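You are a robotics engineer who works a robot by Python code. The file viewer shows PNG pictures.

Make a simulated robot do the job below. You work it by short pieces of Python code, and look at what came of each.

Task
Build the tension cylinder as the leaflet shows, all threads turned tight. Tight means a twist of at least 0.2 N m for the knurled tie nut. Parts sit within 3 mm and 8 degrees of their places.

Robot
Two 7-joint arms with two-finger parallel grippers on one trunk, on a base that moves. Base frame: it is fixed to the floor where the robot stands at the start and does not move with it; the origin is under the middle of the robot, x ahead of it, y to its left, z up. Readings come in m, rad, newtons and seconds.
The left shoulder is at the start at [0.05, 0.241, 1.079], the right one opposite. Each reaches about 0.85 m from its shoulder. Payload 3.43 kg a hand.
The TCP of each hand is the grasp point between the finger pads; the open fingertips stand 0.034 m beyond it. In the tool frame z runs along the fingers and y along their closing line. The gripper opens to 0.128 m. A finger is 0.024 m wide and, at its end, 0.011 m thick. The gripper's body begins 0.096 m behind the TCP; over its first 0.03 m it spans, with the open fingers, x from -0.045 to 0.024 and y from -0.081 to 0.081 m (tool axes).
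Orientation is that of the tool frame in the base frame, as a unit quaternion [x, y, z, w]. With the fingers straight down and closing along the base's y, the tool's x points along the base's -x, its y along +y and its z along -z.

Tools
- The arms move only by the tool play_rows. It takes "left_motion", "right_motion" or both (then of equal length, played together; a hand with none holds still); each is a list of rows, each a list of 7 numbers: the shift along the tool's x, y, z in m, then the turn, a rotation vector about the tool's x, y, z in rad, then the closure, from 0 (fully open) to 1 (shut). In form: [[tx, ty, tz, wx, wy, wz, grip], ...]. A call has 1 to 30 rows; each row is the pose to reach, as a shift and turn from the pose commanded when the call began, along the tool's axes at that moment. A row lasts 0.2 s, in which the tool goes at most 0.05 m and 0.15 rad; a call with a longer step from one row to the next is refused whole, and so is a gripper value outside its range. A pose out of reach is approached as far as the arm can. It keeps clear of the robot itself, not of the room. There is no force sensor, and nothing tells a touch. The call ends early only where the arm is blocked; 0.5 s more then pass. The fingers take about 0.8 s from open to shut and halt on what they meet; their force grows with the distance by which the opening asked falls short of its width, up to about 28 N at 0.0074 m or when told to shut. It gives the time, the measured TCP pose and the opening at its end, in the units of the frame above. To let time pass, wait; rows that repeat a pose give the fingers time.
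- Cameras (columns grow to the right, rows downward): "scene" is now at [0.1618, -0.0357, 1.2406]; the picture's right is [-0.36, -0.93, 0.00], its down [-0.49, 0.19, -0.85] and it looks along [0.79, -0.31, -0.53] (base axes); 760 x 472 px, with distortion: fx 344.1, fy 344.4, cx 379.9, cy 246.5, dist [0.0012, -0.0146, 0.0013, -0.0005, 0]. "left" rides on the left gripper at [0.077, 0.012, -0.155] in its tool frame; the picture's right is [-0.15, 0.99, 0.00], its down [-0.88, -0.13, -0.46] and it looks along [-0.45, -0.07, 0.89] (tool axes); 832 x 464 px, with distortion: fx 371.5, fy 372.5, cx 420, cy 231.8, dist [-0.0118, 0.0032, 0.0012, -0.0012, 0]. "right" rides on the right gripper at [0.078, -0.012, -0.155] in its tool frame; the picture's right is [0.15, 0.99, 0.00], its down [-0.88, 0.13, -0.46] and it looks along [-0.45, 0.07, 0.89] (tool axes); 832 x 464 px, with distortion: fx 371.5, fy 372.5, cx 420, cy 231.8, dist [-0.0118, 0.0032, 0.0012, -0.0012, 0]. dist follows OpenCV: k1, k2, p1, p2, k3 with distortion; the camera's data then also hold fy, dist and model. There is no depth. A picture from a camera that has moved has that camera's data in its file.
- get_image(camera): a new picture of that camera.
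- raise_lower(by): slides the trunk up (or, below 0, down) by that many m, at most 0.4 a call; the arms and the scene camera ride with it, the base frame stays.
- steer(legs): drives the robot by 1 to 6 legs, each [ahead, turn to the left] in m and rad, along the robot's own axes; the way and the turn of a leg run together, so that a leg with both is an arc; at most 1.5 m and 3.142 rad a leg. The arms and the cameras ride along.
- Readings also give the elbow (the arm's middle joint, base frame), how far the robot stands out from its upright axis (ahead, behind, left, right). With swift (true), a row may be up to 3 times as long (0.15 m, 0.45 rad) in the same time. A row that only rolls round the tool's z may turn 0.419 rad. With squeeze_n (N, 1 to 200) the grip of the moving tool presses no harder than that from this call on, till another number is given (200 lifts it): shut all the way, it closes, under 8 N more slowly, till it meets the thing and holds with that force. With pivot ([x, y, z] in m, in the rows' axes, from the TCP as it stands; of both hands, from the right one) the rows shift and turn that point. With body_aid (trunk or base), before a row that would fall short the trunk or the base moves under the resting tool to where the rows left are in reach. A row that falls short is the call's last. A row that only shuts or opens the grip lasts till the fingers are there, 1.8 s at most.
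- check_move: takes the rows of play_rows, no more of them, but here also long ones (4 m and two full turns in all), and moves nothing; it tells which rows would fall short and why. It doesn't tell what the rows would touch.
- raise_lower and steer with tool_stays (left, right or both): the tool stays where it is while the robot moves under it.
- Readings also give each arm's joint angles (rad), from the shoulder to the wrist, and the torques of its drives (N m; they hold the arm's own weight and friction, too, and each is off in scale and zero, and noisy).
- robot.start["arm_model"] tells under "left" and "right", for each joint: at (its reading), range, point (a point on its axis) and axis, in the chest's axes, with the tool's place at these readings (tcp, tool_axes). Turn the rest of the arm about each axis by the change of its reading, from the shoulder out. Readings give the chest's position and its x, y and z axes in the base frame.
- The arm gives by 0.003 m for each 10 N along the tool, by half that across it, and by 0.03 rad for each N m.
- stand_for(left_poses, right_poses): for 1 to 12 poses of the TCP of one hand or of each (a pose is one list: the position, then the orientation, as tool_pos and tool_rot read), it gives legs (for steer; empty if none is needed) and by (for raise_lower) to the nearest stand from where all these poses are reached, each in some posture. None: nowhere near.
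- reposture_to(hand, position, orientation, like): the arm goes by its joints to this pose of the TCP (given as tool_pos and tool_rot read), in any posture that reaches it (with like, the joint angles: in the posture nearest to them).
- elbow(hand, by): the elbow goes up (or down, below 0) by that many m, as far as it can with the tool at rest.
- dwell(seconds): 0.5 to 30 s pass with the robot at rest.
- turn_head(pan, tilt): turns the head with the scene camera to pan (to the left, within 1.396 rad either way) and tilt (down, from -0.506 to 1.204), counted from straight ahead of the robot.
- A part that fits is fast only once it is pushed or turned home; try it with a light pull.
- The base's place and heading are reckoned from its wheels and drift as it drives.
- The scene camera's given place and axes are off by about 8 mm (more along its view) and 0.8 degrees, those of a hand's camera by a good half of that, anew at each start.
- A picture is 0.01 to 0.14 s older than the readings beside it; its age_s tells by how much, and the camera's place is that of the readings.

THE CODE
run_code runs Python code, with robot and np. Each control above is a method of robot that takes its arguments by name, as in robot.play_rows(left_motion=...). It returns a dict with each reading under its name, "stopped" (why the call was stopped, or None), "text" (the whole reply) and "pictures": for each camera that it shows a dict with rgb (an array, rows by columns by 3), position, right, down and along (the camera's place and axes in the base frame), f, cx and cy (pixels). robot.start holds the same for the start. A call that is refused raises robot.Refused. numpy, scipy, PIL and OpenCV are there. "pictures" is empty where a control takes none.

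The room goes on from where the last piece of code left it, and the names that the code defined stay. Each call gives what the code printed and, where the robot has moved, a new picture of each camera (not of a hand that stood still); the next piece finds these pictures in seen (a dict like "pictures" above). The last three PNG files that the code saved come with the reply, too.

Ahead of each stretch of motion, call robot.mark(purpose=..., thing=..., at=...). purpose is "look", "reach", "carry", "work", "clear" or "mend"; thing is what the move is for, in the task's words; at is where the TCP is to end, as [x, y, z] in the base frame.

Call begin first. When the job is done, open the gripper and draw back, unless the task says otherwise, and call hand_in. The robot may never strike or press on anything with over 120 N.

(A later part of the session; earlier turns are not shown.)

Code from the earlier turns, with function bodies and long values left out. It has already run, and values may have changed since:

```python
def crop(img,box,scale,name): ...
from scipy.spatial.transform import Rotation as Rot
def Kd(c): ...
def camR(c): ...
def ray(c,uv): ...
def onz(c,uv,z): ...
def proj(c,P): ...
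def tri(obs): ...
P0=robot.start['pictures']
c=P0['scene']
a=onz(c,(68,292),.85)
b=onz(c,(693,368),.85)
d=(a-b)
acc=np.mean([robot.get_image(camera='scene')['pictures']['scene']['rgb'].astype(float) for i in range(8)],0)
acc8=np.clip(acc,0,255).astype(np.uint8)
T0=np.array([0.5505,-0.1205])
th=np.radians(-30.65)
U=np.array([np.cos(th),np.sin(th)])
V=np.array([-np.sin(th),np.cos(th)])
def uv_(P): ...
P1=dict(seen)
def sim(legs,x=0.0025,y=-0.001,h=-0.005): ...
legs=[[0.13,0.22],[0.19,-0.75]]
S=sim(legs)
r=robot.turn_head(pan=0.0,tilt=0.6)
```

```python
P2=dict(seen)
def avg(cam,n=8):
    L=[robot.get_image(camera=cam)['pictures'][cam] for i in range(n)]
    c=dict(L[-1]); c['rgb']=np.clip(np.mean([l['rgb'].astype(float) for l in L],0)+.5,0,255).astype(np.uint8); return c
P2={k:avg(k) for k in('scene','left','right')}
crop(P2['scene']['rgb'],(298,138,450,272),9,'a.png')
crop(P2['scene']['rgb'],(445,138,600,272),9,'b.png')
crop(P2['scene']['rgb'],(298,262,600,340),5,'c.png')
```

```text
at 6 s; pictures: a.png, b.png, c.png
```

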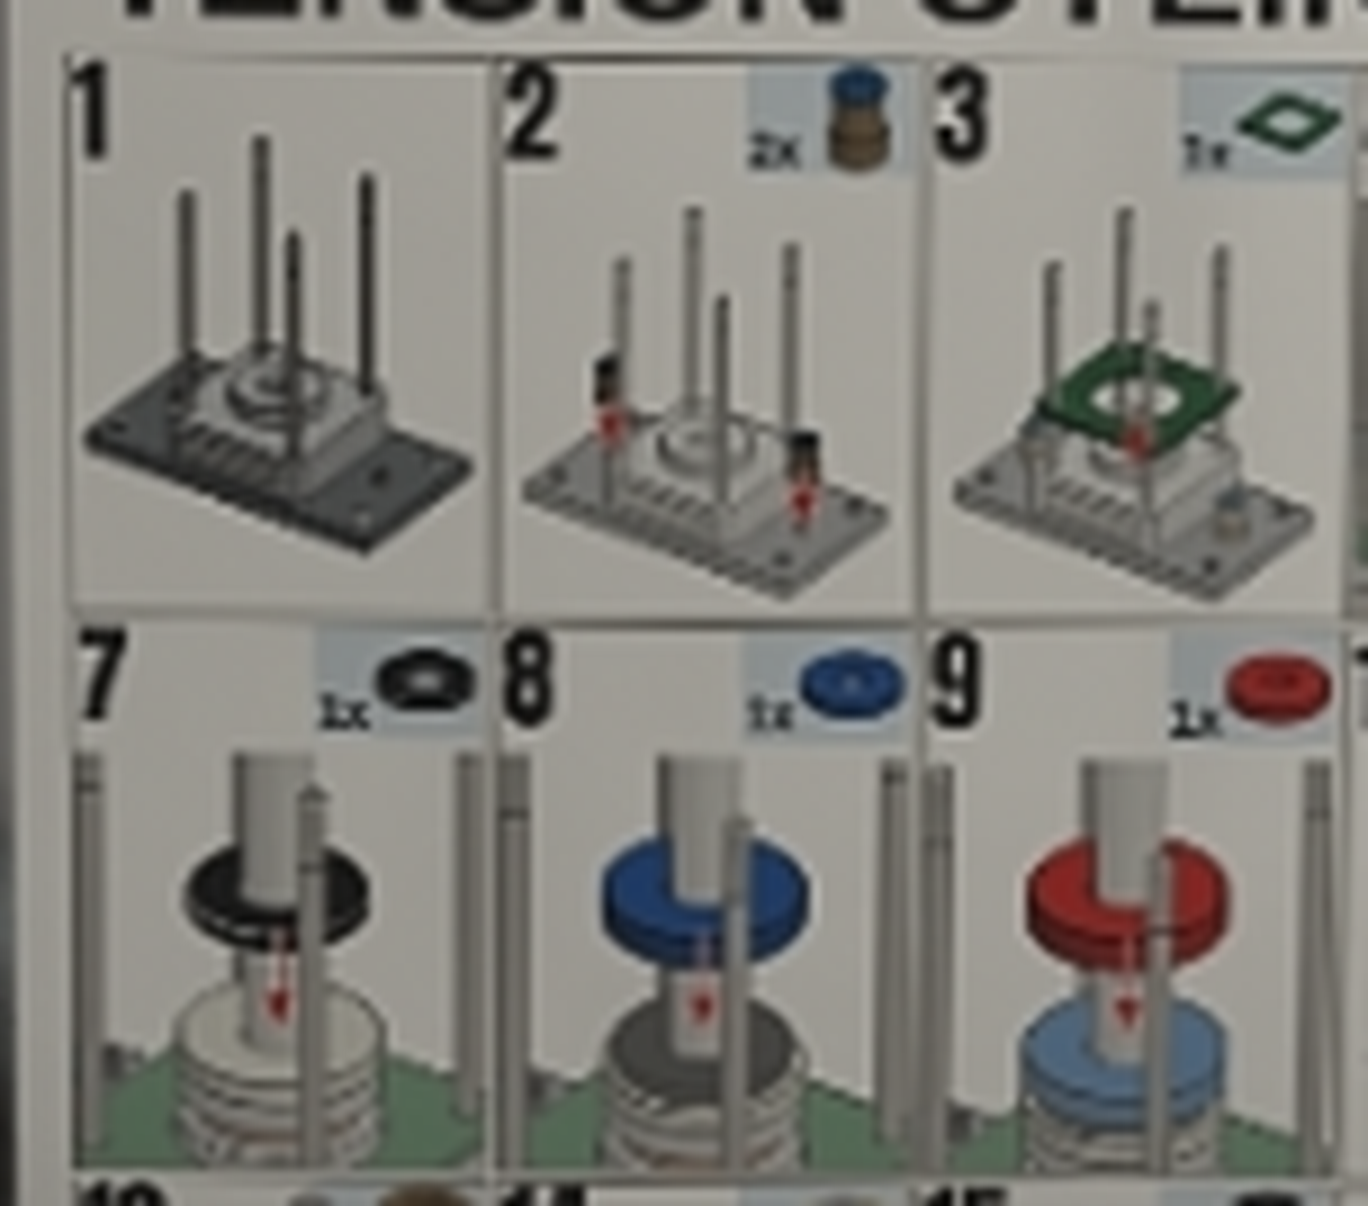

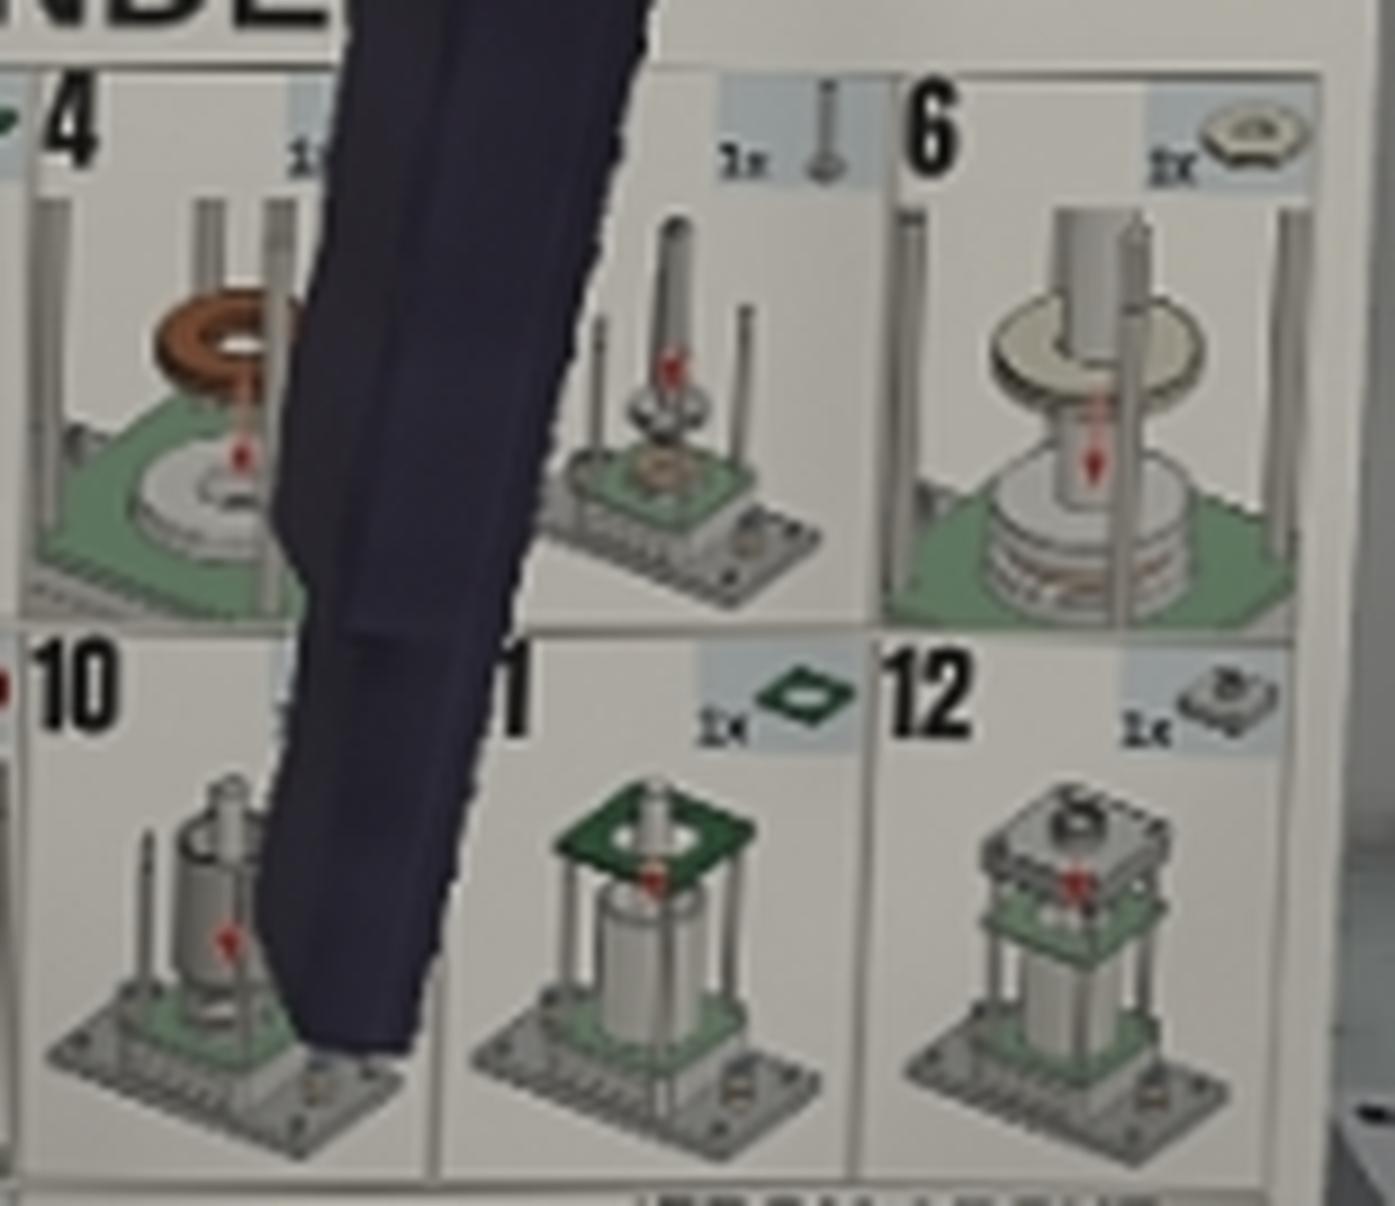

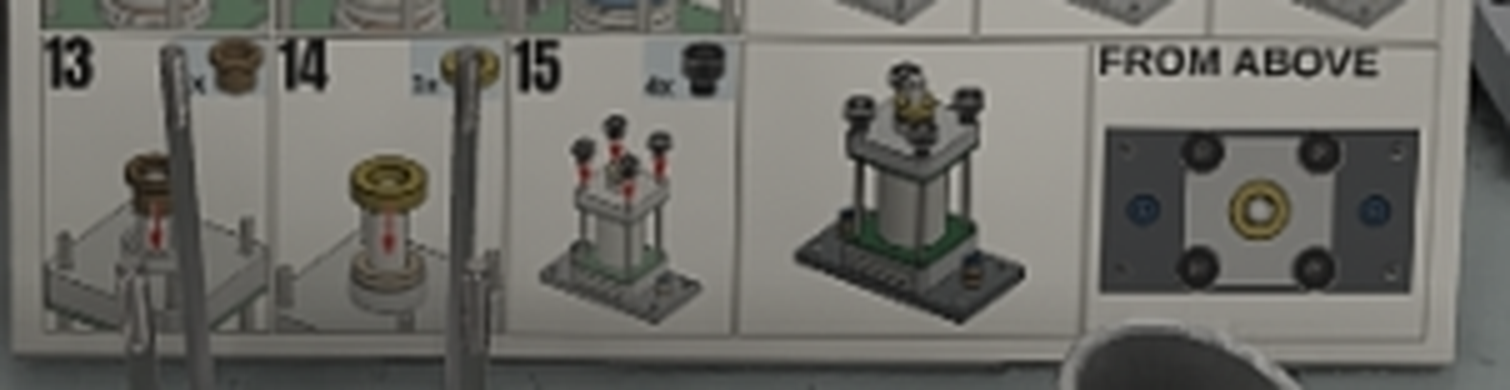

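```python
crop(P2['right']['rgb'],(632,180,832,440),5,'a.png')
crop(P2['scene']['rgb'],(20,200,310,400),5,'b.png')
crop(P2['scene']['rgb'],(570,200,760,400),6,'c.png')
```

```text
at 6 s; pictures: a.png, b.png, c.png
```

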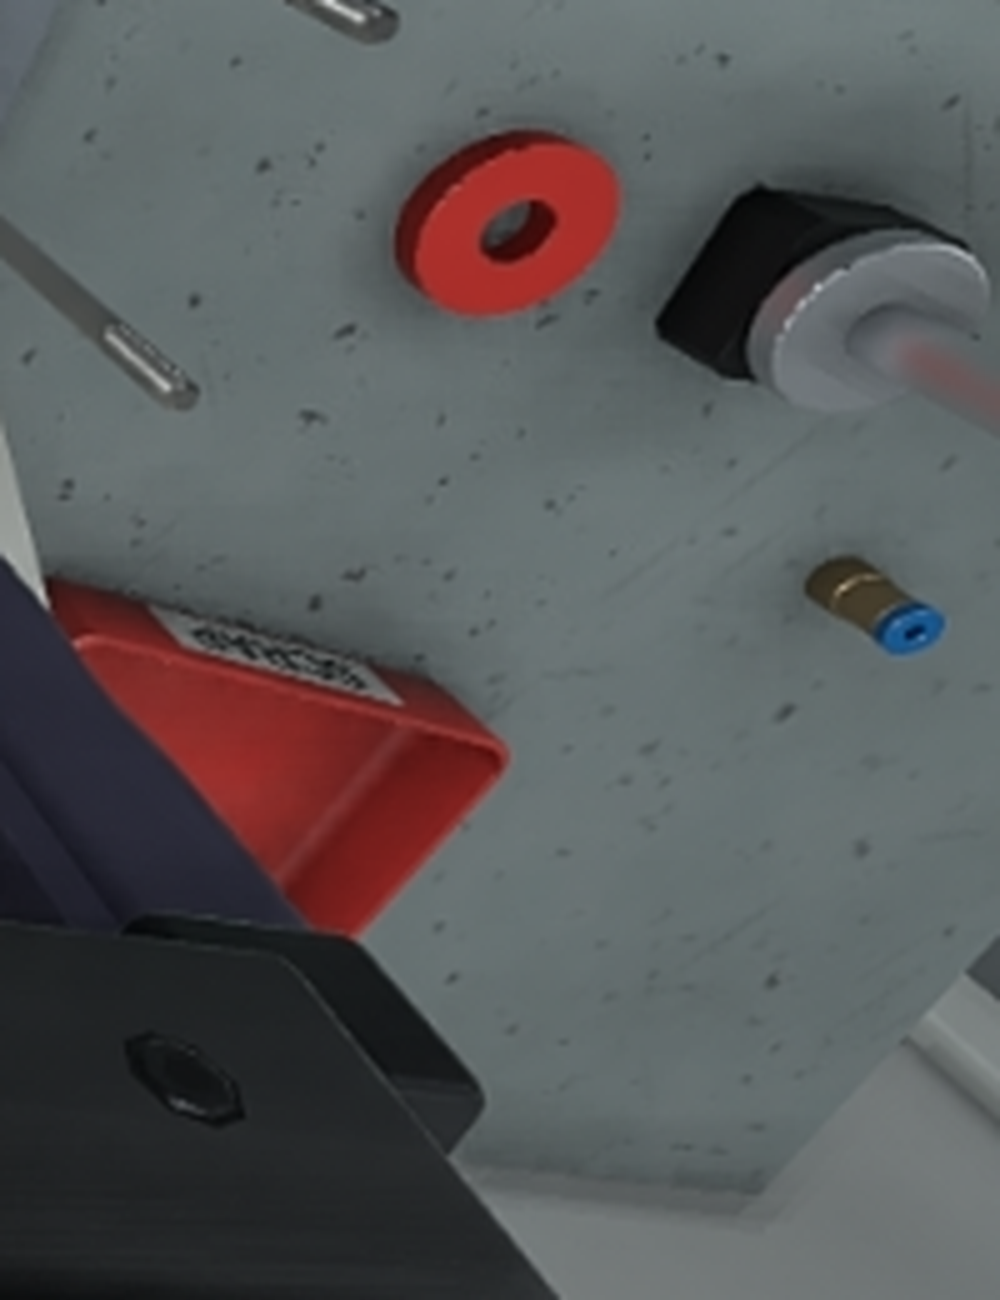

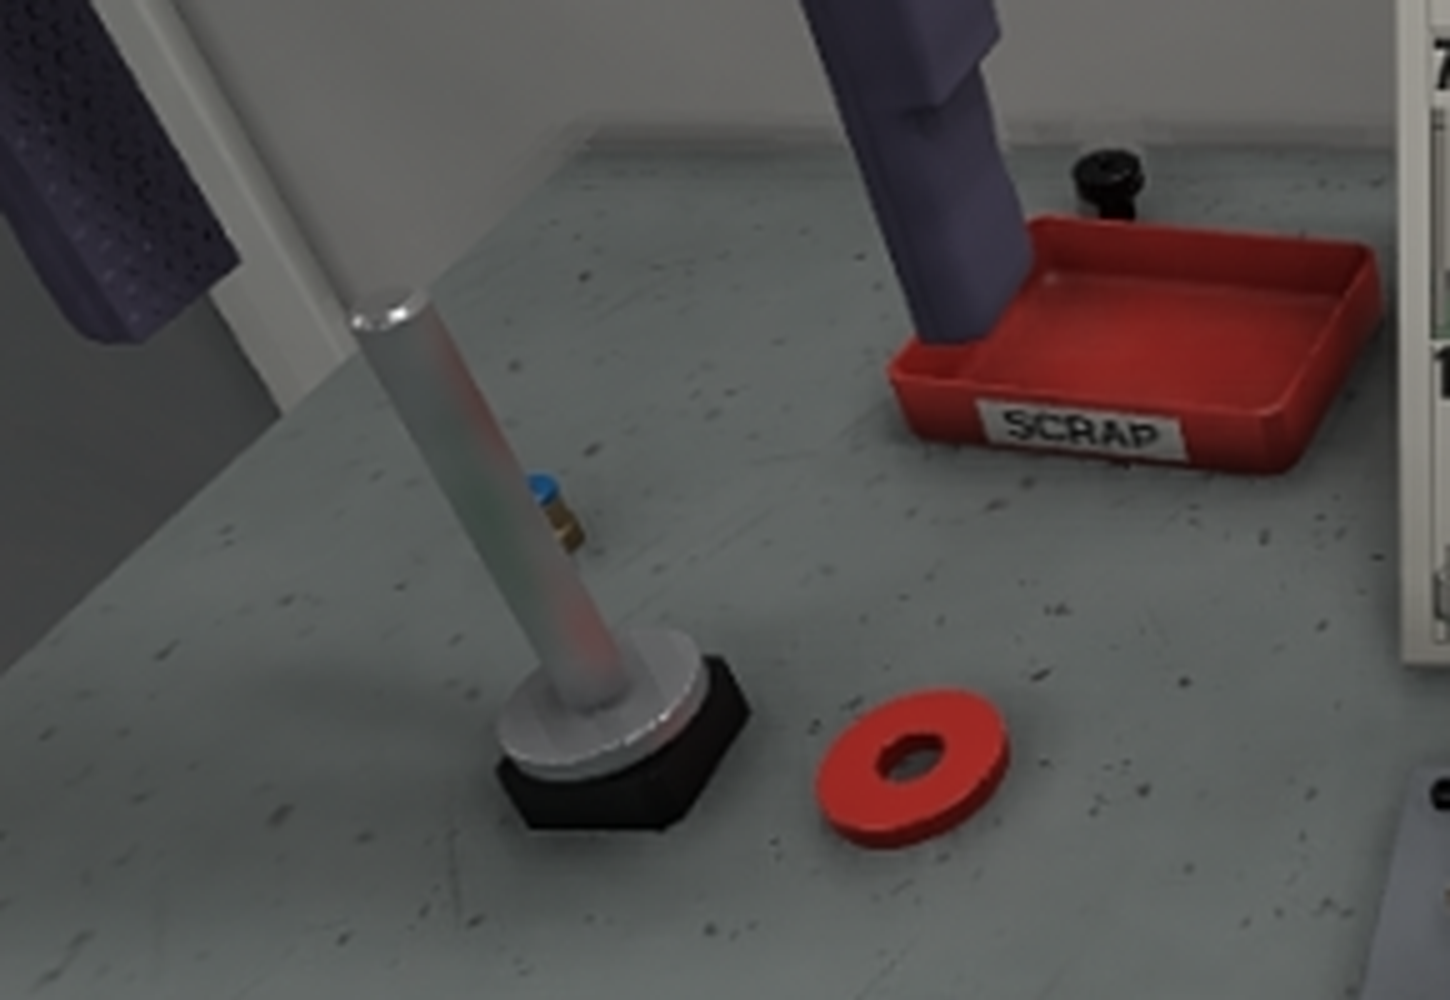

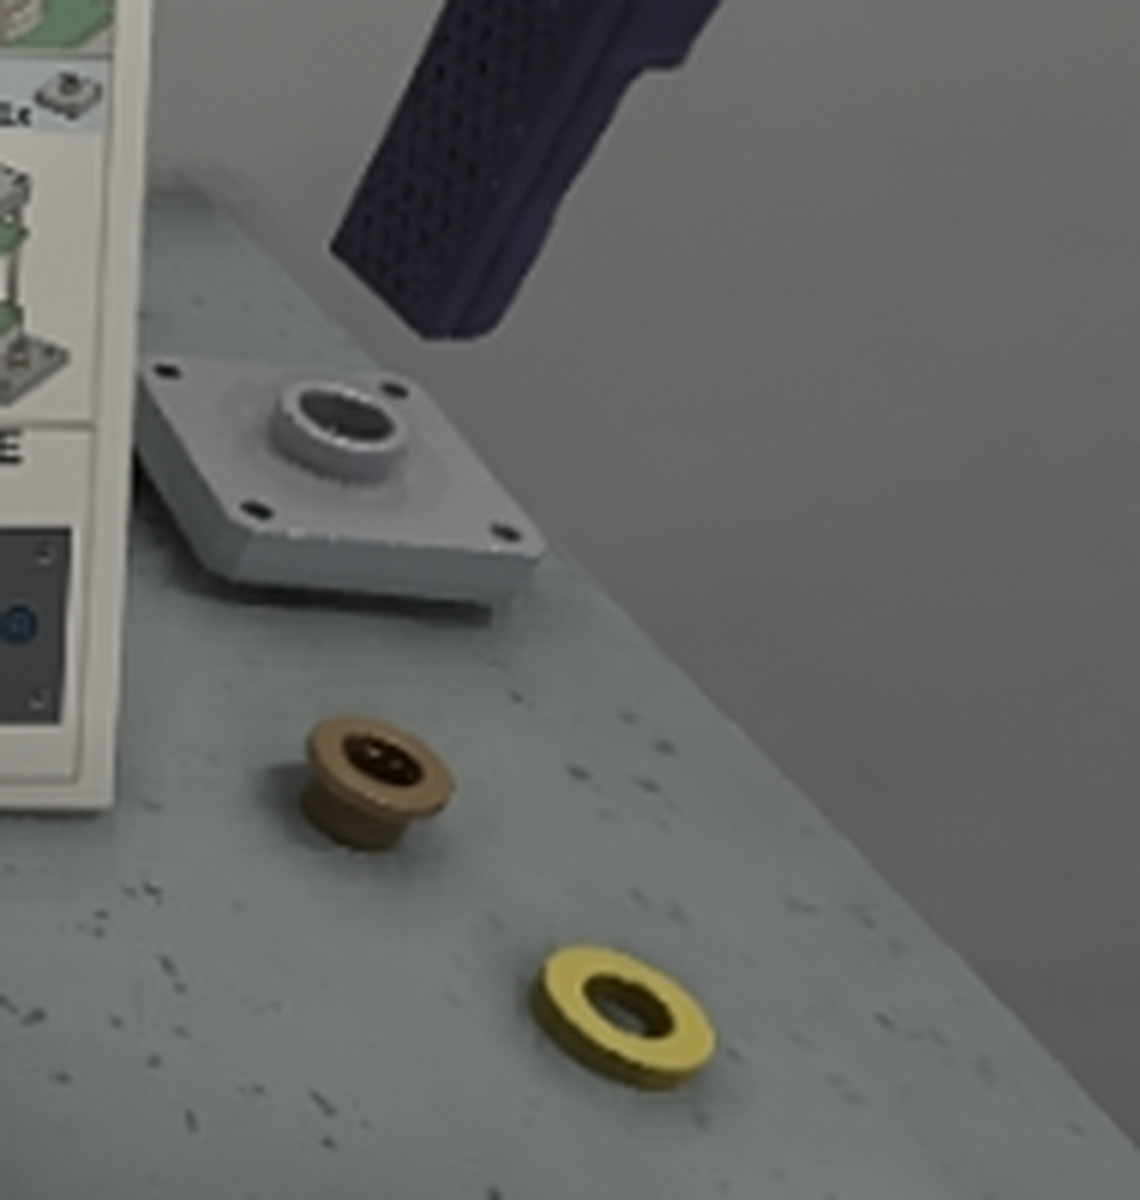

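```python
WO=np.array([0.3174,-0.0105,0.]); WH=-0.533
RW=Rot.from_euler('z',WH).as_matrix()
def toW(p): return (np.array(p,float)-WO)@RW
def toB(p): return np.array(p,float)@RW.T+WO
def camW(c):
    d=dict(c); d['position']=toW(c['position'])
    for k in('right','down','along'): d[k]=np.array(c[k],float)@RW
    return d
def poseW(r,h): return toW(r[h+'_tool_pos']), RW.T@Rot.from_quat(r[h+'_tool_rot']).as_matrix()
C={k:camW(P2[k]) for k in P2}
for k in C: print(k,C[k]['position'],C[k]['along'])
crop(P2['right']['rgb'],(485,95,725,275),6,'a.png')
crop(P2['scene']['rgb'],(280,262,445,430),7,'b.png')
crop(P2['left']['rgb'],(115,115,405,365),5,'c.png')
```

```text
scene [ 0.1653 -0.0007  1.2362] [ 0.8241 -0.0004 -0.5664]
left [0.3128 0.2127 1.2559] [ 0.4496 -0.069  -0.8905]
right [ 0.3292 -0.1764  1.259 ] [ 0.4511  0.0682 -0.8899]
at 6 s; pictures: a.png, b.png, c.png
```

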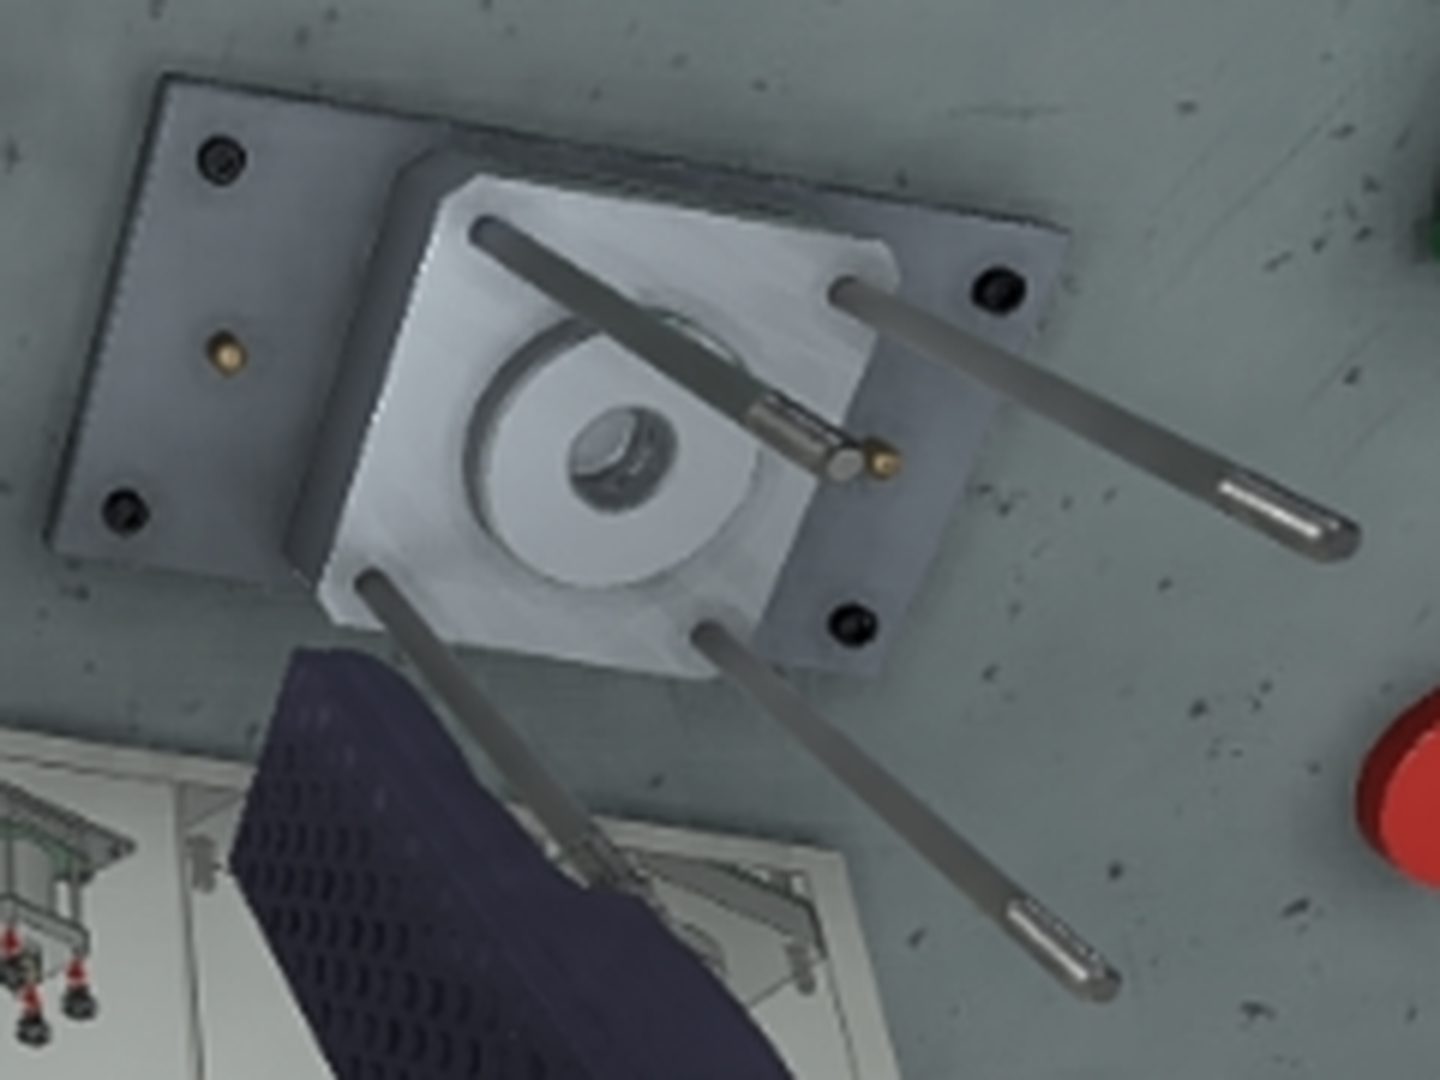

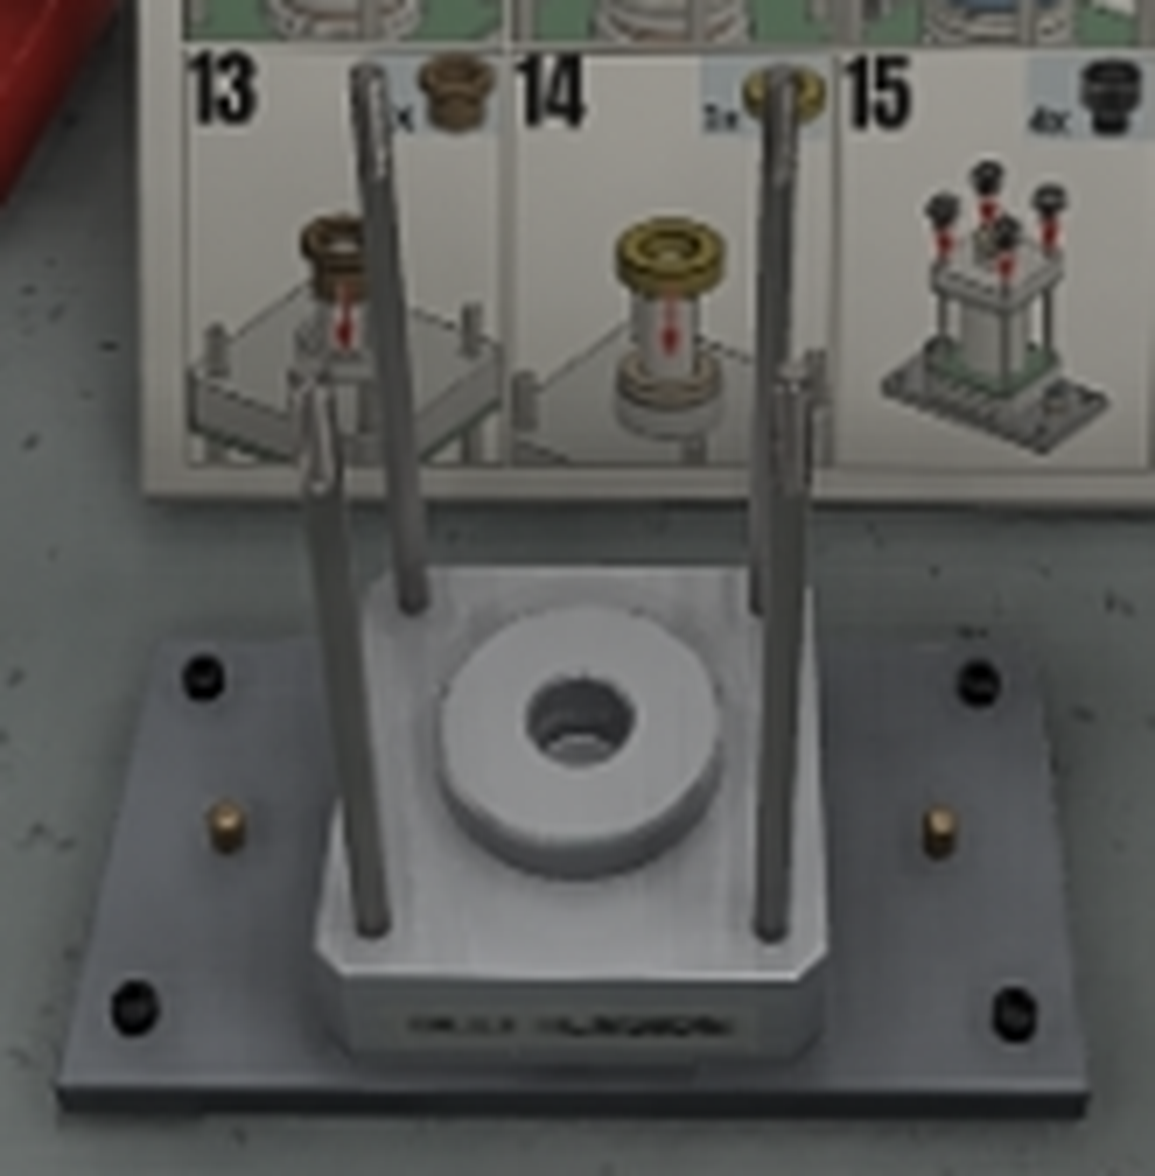

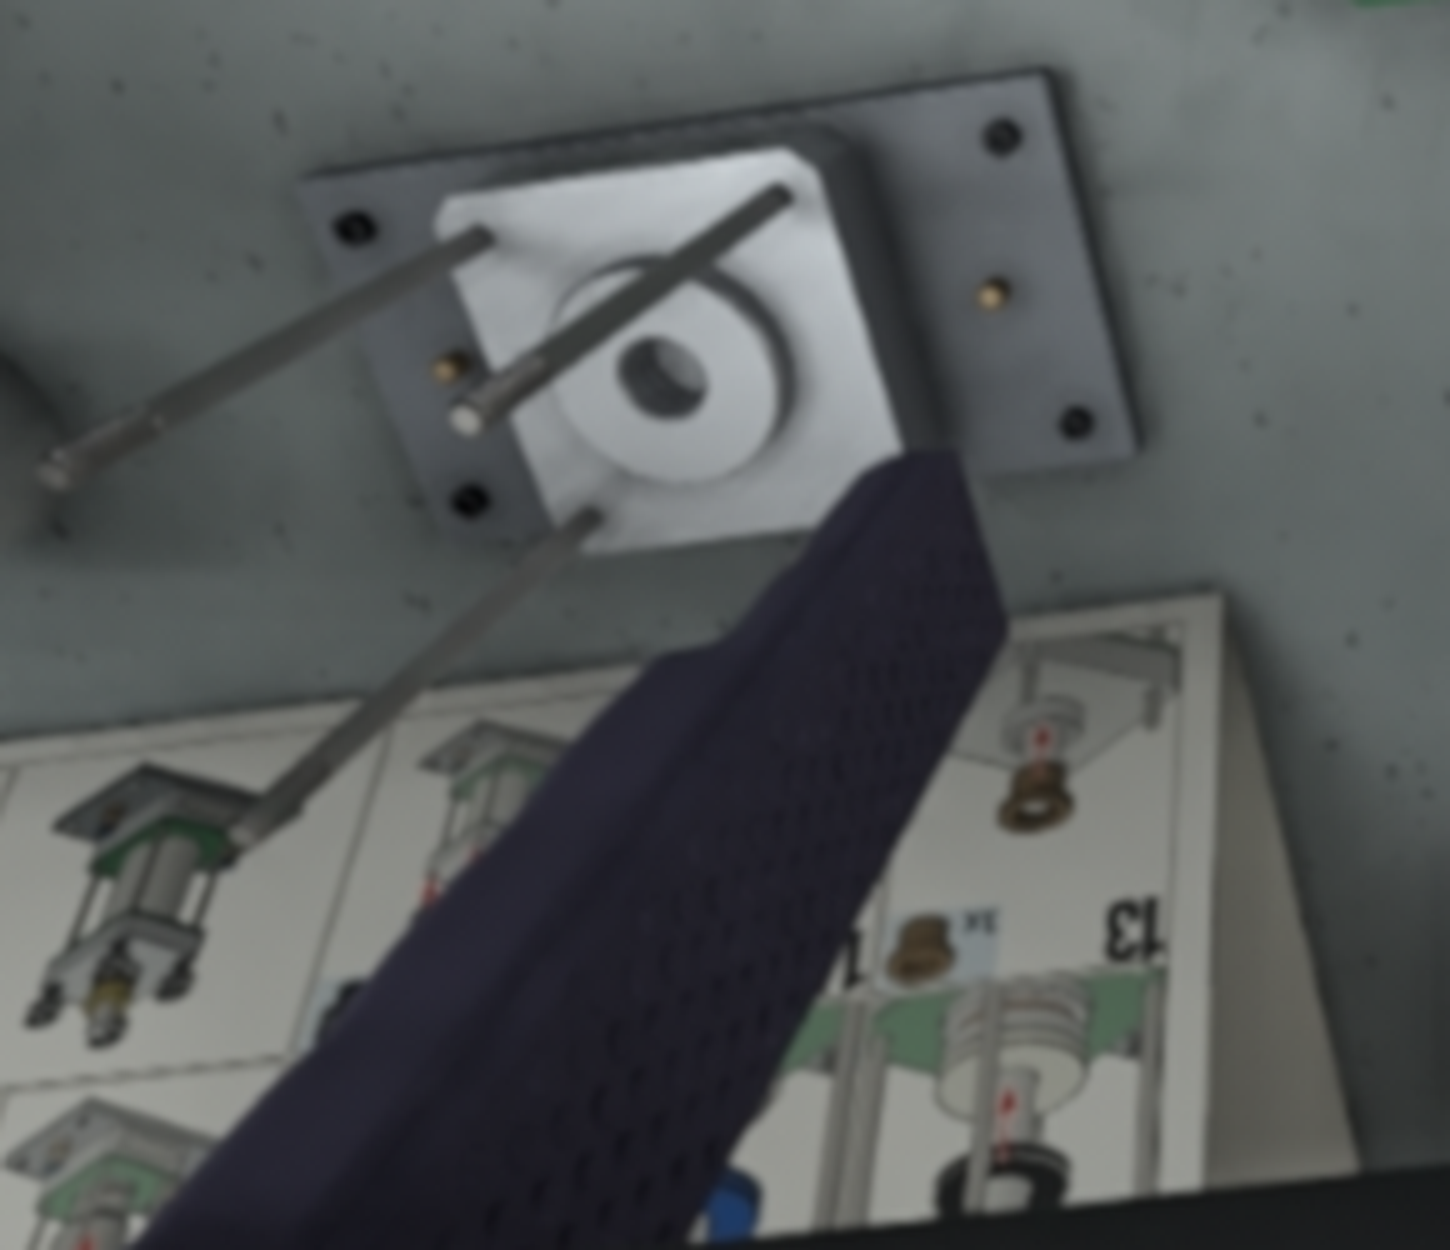

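```python
def px(box,s): return lambda X,Y: np.array([box[0]+X/s-0.5,box[1]+Y/s-0.5])
a=px((485,95),6);b=px((280,262),7);l=px((115,115),5)
OB={ # right, scene, left
'boltFR':(a(221,161),b(1014,1012),l(354,229)),
'boltBR':(a(125,513),b(979,682),l(469,501)),
'boltFL':(a(1000,292),b(134,1005),l(1001,137)),
'boltBL':(a(854,626),b(203,676),l(1076,424)),
'studR':(a(229,358),b(939,817),l(446,372)),
'studL':(a(885,463),b(226,812),l(990,297)),
'boss':(a(624,460),b(581,719),l(663,377)),
'topFR':(a(846,461),b(795,374),l(54,474)),
'topFL':(a(1340,540),b(312,372),l(465,420)),
'topBL':(a(1102,986),b(367,72),None),
'topBR':(None,b(781,72),l(240,838)),
'footFR':(a(484,231),b(771,930),l(482,238)),
'footFL':(a(843,291),b(373,926),l(780,195)),
'footBL':(a(705,635),b(414,604),None),
'footBR':(a(368,583),None,l(592,517)),
'plateFR':(a(168,80),b(1090,1092),l(298,185)),
'plateFL':(a(1071,236),b(56,1086),l(1043,74)),
'leafBL':(a(841,852),b(143,497),l(1222,597)),
}
for n,o in OB.items():
    print(n,*tri([(C[k],u) for k,u in zip(('right','scene','left'),o) if u is not None]))
c=C['scene']
for n,u,z in [('leafBR',(589,335),.85),('nutA',(241.7,234),.875),('tableBL',(136,229),.85),('tableBR',(604,232),.85)]: print(n,onz(c,u,z))
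for z in(1.09,1.1,1.11,1.12):print(z,onz(c,(299,121.5),z),onz(c,(599,124),z))
print(tri([(C['scene'],(599,124)),(camW(P0['scene']),(540,112))]))
print('nutA',tri([(C['scene'],(241.7,234)),(camW(P0['scene']),(296.4,189))]))
print('fit',tri([(C['scene'],(128,297)),(C['right'],(813.5,305.3))]))
print('nutB',onz(camW(P0['scene']),(548,210.5),.875))
print('leaf side',onz(C['left'],l(1360,1168),.85))
```

```text
boltFR [ 0.3881 -0.0568  0.8601] [array([2.5, 1.6]), array([4. , 0.2]), array([ 2. , -1.1])]
boltBR [ 0.4534 -0.0573  0.8603] [array([2.4, 1.4]), array([ 3.7, -0.2]), array([ 2.1, -1.4])]
boltFL [0.3888 0.0886 0.8609] [array([2.5, 1.6]), array([3.6, 0.3]), array([ 1.4, -1.4])]
boltBL [0.4544 0.0882 0.8607] [array([2.3, 1.5]), array([ 3.4, -0.1]), array([ 1.6, -1.8])]
studR [ 0.4211 -0.047   0.8647] [array([2.7, 1.8]), array([4. , 0.3]), array([ 1.9, -1.2])]
studL [0.4215 0.0782 0.8654] [array([2.5, 1.7]), array([3.5, 0.5]), array([ 1.4, -1.4])]
boss [0.4211 0.0156 0.8923] [array([2.4, 1.3]), array([3.4, 0.1]), array([ 1.8, -1.2])]
topFR [ 0.3889 -0.0165  1.006 ] [array([3.8, 1.8]), array([4. , 0.6]), array([ 2.9, -0.9])]
topFL [0.3892 0.0469 1.0062] [array([3.8, 1.9]), array([3.6, 0.6]), array([ 2.2, -1.4])]
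topBL [0.4559 0.0498 1.0011] [array([1.9, 2.2]), array([1.1, 1.7])]
topBR [ 0.4491 -0.0135  1.0115] [array([ 0.9, -1.9]), array([ 1.7, -2.6])]
footFR [ 0.3893 -0.0162  0.8819] [array([2.6, 1.6]), array([ 4., -0.]), array([ 2. , -1.5])]
footFL [0.3895 0.0477 0.8823] [array([2.6, 1.6]), array([3.7, 0.2]), array([ 1.7, -1.5])]
footBL [0.4563 0.0507 0.8753] [array([1.5, 1.9]), array([1.2, 1.6])]
footBR [ 0.4532 -0.0196  0.8819] [array([-0.2,  1.2]), array([-0.3, -1.2])]
plateFR [ 0.3774 -0.0682  0.8551] [array([2.4, 2.1]), array([4. , 0.2]), array([ 1.8, -1.6])]
plateFL [0.3778 0.0997 0.8566] [array([2.3, 1.5]), array([3.6, 0.1]), array([ 1.4, -1.6])]
leafBL [0.505  0.11   0.8536] [array([1.9, 1.6]), array([ 3.1, -0.6]), array([ 1.6, -2.5])]
leafBR [ 0.5019 -0.3033  0.85  ]
nutA [0.7344 0.2694 0.875 ]
tableBL [0.7947 0.5227 0.85  ]
tableBR [ 0.7819 -0.4762  0.85  ]
1.09 [0.7299 0.1279 1.09  ] [ 0.7189 -0.3463  1.09  ]
1.1 [0.6913 0.1191 1.1   ] [ 0.681  -0.3226  1.1   ]
1.11 [0.6526 0.1103 1.11  ] [ 0.6432 -0.299   1.11  ]
1.12 [0.614  0.1015 1.12  ] [ 0.6053 -0.2754  1.12  ]
(array([ 0.6447, -0.2997,  1.1082]), [array([-0.5,  1. ]), array([ 0.3, -0.7])])
nutA (array([0.7721, 0.2905, 0.8509]), [array([-1.5,  0.1]), array([1. , 0.1])])
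fit (array([0.5561, 0.3856, 0.8723]), [array([0.6, 0.9]), array([1.2, 1.1])])
nutB [ 0.6879 -0.381   0.875 ]
leaf side [0.6989 0.1054 0.85  ]
at 6 s; pictures: none, as the robot has not moved
```

```python
c=camW(P1['scene'])
print(onz(c,(168,88),0.),onz(c,(125,30),.29),onz(c,(0,110),.29))
robot.mark(purpose='look',thing='second fitting and two knurled tie nuts',at=[0.756,-0.0346,1.1])
r=robot.turn_head(pan=1.3,tilt=0.5)
```

```text
[0.7128 1.7828 0.    ] [0.713  1.8714 0.29  ] [0.0618 1.8549 0.29  ]
at 8 s; pictures: scene
```

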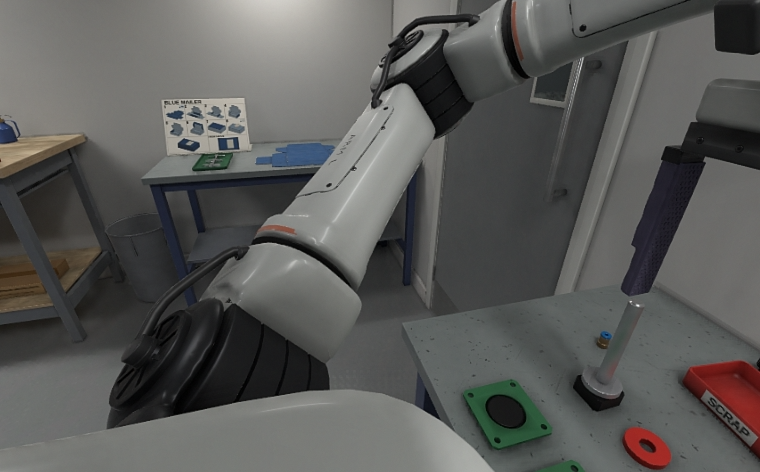

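```python
P3={'scene':avg('scene')}
crop(P3['scene']['rgb'],(130,85,350,200),6,'a.png')
crop(P3['scene']['rgb'],(440,280,760,472),4,'b.png')
crop(P2['left']['rgb'],(330,220,540,360),6,'c.png')
```

```text
at 8 s; pictures: a.png, b.png, c.png
```

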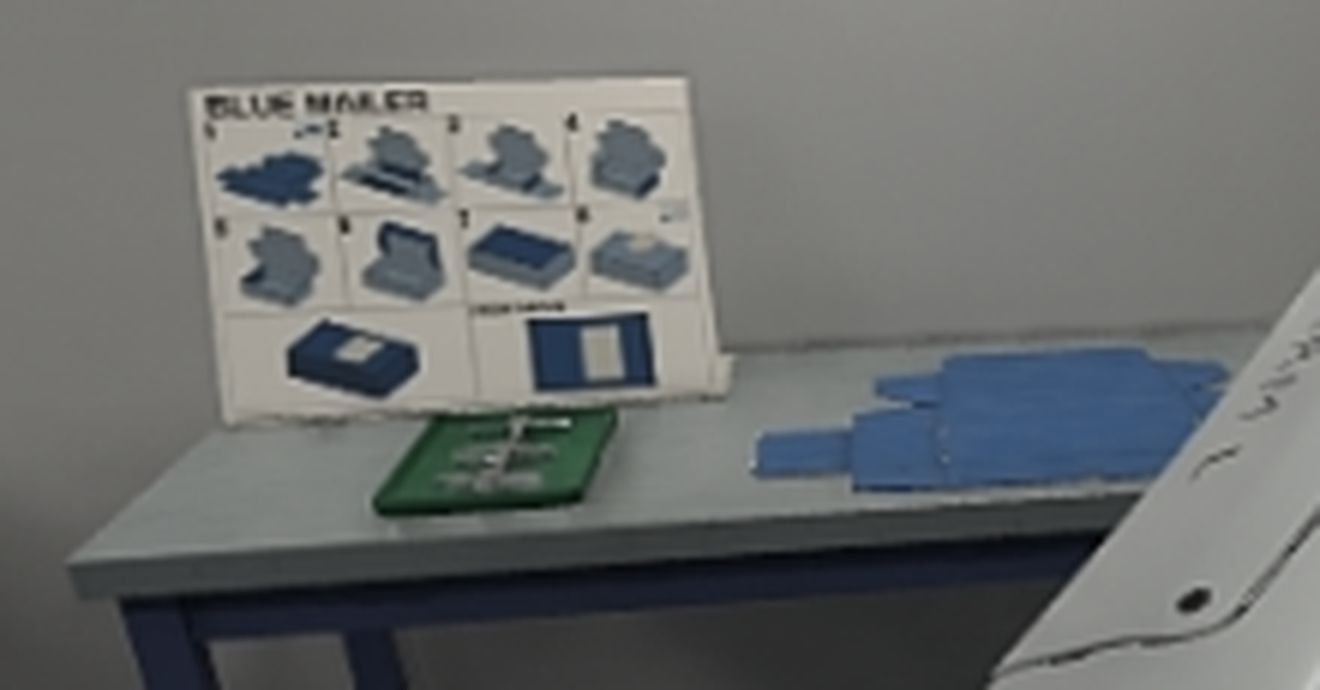

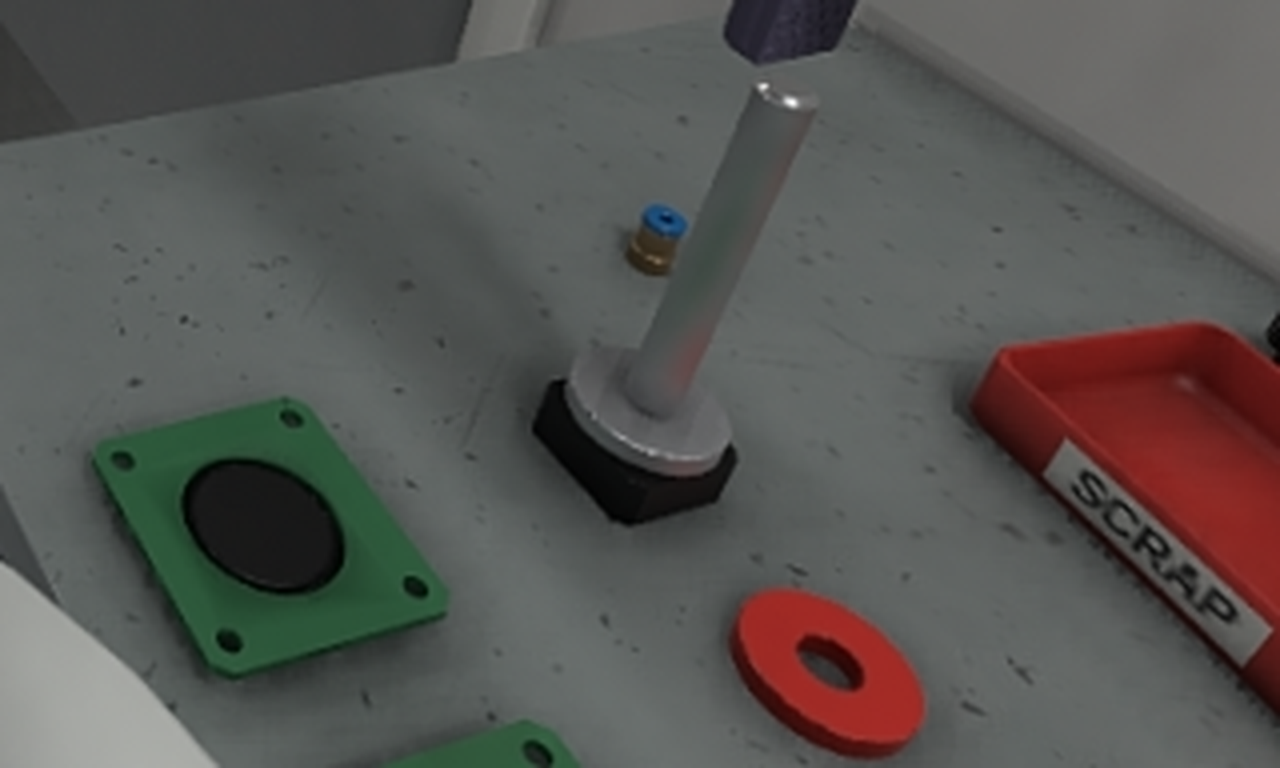

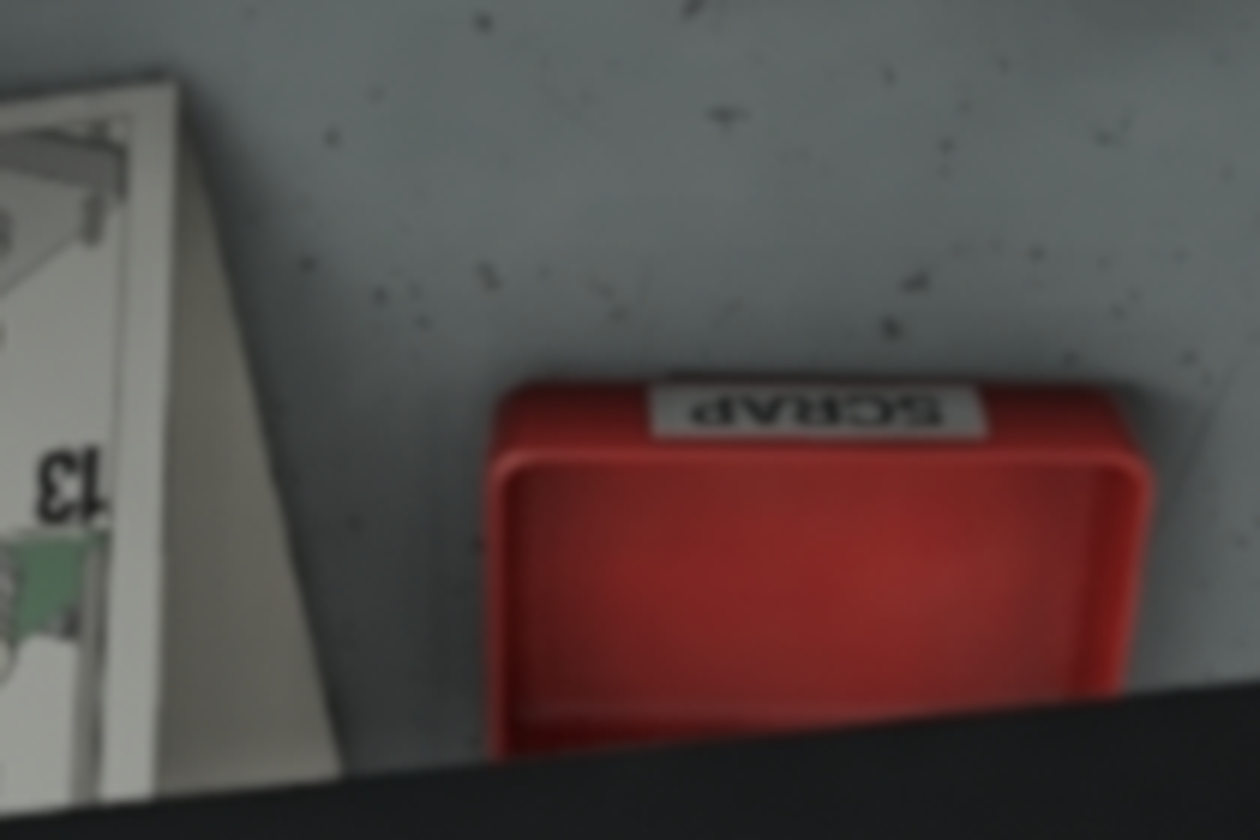

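```python
robot.mark(purpose='look',thing='second fitting and two knurled tie nuts',at=[0.5845,-0.3583,1.104])
r=robot.turn_head(pan=-1.15,tilt=0.55)
P4={'scene':avg('scene')}
```

```text
at 11 s; pictures: scene
```

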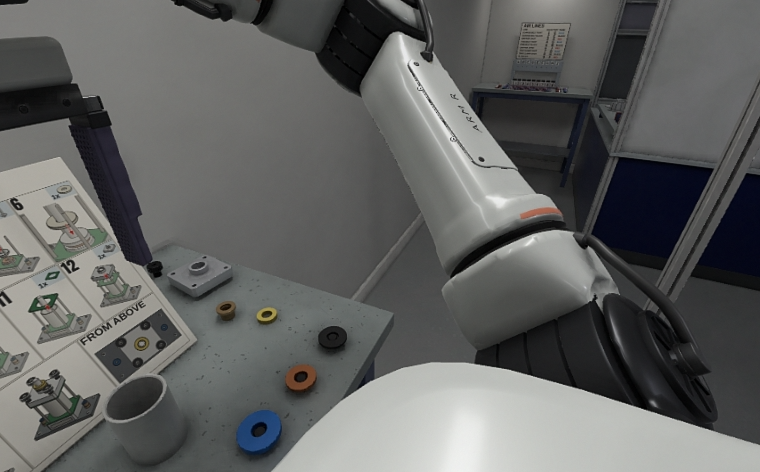

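```python
from scipy.spatial.transform import Slerp
import pickle
LAST=r
MOUNT={}
for h in('left','right'):
    c=P2[h]; p=np.array(LAST[h+'_tool_pos']);R=Rot.from_quat(LAST[h+'_tool_rot']).as_matrix()
    print(h,R.T@(c['position']-p),(R.T@camR(c)).T)
def RZ(deg): return Rot.from_euler('z',deg,degrees=True).as_matrix()
RD=np.diag([-1.,1,-1])
def down(yaw=0,tilt=0): # tilt: about tool y
    return RZ(yaw)@RD@Rot.from_euler('y',tilt,degrees=True).as_matrix()
def G(w): return float(np.clip(1-w/0.128,0,1))
GRIP={'left':0.,'right':0.}
def pose(h): return poseW(LAST,h)
def path(h,wps,start=None,v=0.04,w=0.13,blend=0.03,n=None,ease=True):
    """wps: list of (pos,R or None,grip or None[,speed]); returns list of (pos,R,grip)"""
    p0,R0=start if start is not None else pose(h)
    Ps=[np.array(p0,float)];Rs=[R0];Gs=[GRIP[h]];Vs=[]
    for wp in wps:
        Ps.append(np.array(wp[0],float));Rs.append(Rs[-1] if wp[1] is None else wp[1]);Gs.append(Gs[-1] if wp[2] is None else wp[2]);Vs.append(wp[3] if len(wp)>3 else v)
    T=[0.]
    for i in range(1,len(Ps)):
        d=np.linalg.norm(Ps[i]-Ps[i-1]);a=Rot.from_matrix(Rs[i-1].T@Rs[i]).magnitude()
        T.append(T[-1]+max(d/Vs[i-1],a/w,1e-3))
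    T=np.array(T);Ps=np.array(Ps);sl=Slerp(T,Rot.from_matrix(np.array(Rs)))
    e=1.5 if ease else 0.
    e=min(e,T[-1]/2)
    N=int(np.ceil(T[-1]+e)) if n is None else n
    N=max(N,1); tt=np.arange(1,N+1)/N*(T[-1]+e)
    if e>0: s=np.where(tt<e,tt**2/(2*e),np.where(tt>T[-1],T[-1]-(T[-1]+e-tt)**2/(2*e),tt-e/2))
    else: s=tt
    s=np.clip(s,0,T[-1])
    def lin(t): return np.array([np.interp(t,T,Ps[:,k]) for k in range(3)])
    out=[]
    for t in s:
        p=lin(t)
        for i in range(1,len(T)-1):
            sp=max(np.linalg.norm(Ps[i]-Ps[i-1])/(T[i]-T[i-1]),np.linalg.norm(Ps[i+1]-Ps[i])/(T[i+1]-T[i]),1e-6)
            b=min(blend/sp,(T[i]-T[i-1])/2,(T[i+1]-T[i])/2)
            if b>0 and abs(t-T[i])<b:
                u=(t-T[i]+b)/(2*b); p=(1-u)**2*lin(T[i]-b)+2*u*(1-u)*Ps[i]+u*u*lin(T[i]+b)
        out.append((p,sl(t).as_matrix(),float(np.interp(t,T,Gs))))
    return out
def rows_of(h,pl,start=None):
    p0,R0=start if start is not None else pose(h)
    return [list(map(float,np.r_[R0.T@(p-p0),Rot.from_matrix(R0.T@R).as_rotvec(),g])) for p,R,g in pl]
def check(h,wps,**k):
    pl=path(h,wps,**k); rr=rows_of(h,pl)
    if len(rr)>30: rr=[rr[int(i)] for i in np.linspace(0,len(rr)-1,30)]
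    return robot.check_move(**{h+'_motion':rr})['text']
LOG=[]
def show(h):
    p,R=pose(h); e=Rot.from_matrix(R@RD.T).as_euler('ZYX',degrees=True)
    print(h,'W',p,'ypr',np.round(e,2),'w',LAST[h+'_gripper_width'],'q',LAST[h+'_joint angles'],'tau',LAST[h+'_joint torques'],'stopped',LAST['stopped'],'chest',LAST['chest position'][2])
def play(**k):
    global LAST
    r=robot.play_rows(**k); LAST=r
    for h in('left','right'):
        if h+'_motion' in k: GRIP[h]=k[h+'_motion'][-1][6]; show(h)
    if r['stopped'] or 'short' in r['text']: print(r['text'])
    LOG.append({a:b for a,b in r.items() if a!='pictures'})
    return r
def go(h,wps,squeeze=None,**k):
    pl=path(h,wps,**k); st=k.get('start') or pose(h)
    ex={} if squeeze is None else {'squeeze_n':squeeze}
    while pl:
        part,pl=pl[:30],pl[30:]
        r=play(**{h+'_motion':rows_of(h,part,st)},**ex)
        st=part[-1][:2]
        if r['stopped']: break
    return r
def go2(wl,wr,kl={},kr={}):
    n=max(len(path('left',wl,**kl)),len(path('right',wr,**kr)))
    assert n<=30,n
    return play(left_motion=rows_of('left',path('left',wl,n=n,**kl)),right_motion=rows_of('right',path('right',wr,n=n,**kr)))
def mark(purpose,thing,pW): robot.mark(purpose=purpose,thing=thing,at=[round(float(x),4) for x in toB(pW)])
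c3=camW(P3['scene'])
print('rodtop',tri([(C['scene'],(97.5,261.5)),(c3,(636,304))]), 'rodfoot',tri([(C['scene'],(137.5,338)),(C['right'],(806,246))]))
for z in (1.0,1.01,1.02,1.03): print(onz(C['scene'],(97.5,261.5),z))
print(check('left',[((0.55,0.31,1.10),down(0),None)]))
```

```text
left [ 0.0772  0.0105 -0.1557] [[-0.1473  0.9891  0.0019]
 [-0.8813 -0.1303 -0.4542]
 [-0.449  -0.0686  0.8909]]
right [ 0.0776 -0.0125 -0.1549] [[ 0.1478  0.989  -0.0004]
 [-0.8801  0.1313 -0.4562]
 [-0.4511  0.0678  0.8899]]
rodtop (array([0.4931, 0.3382, 0.9844]), [array([0.9, 3.6]), array([ 1.9, -3.1])]) rodfoot (array([0.4775, 0.3259, 0.8689]), [array([1.2, 1.7]), array([2.2, 1.8])])
[0.4794 0.3228 1.    ]
[0.4661 0.3091 1.01  ]
[0.4528 0.2954 1.02  ]
[0.4395 0.2817 1.03  ]
every row is in reach
at 11 s; pictures: scene
```

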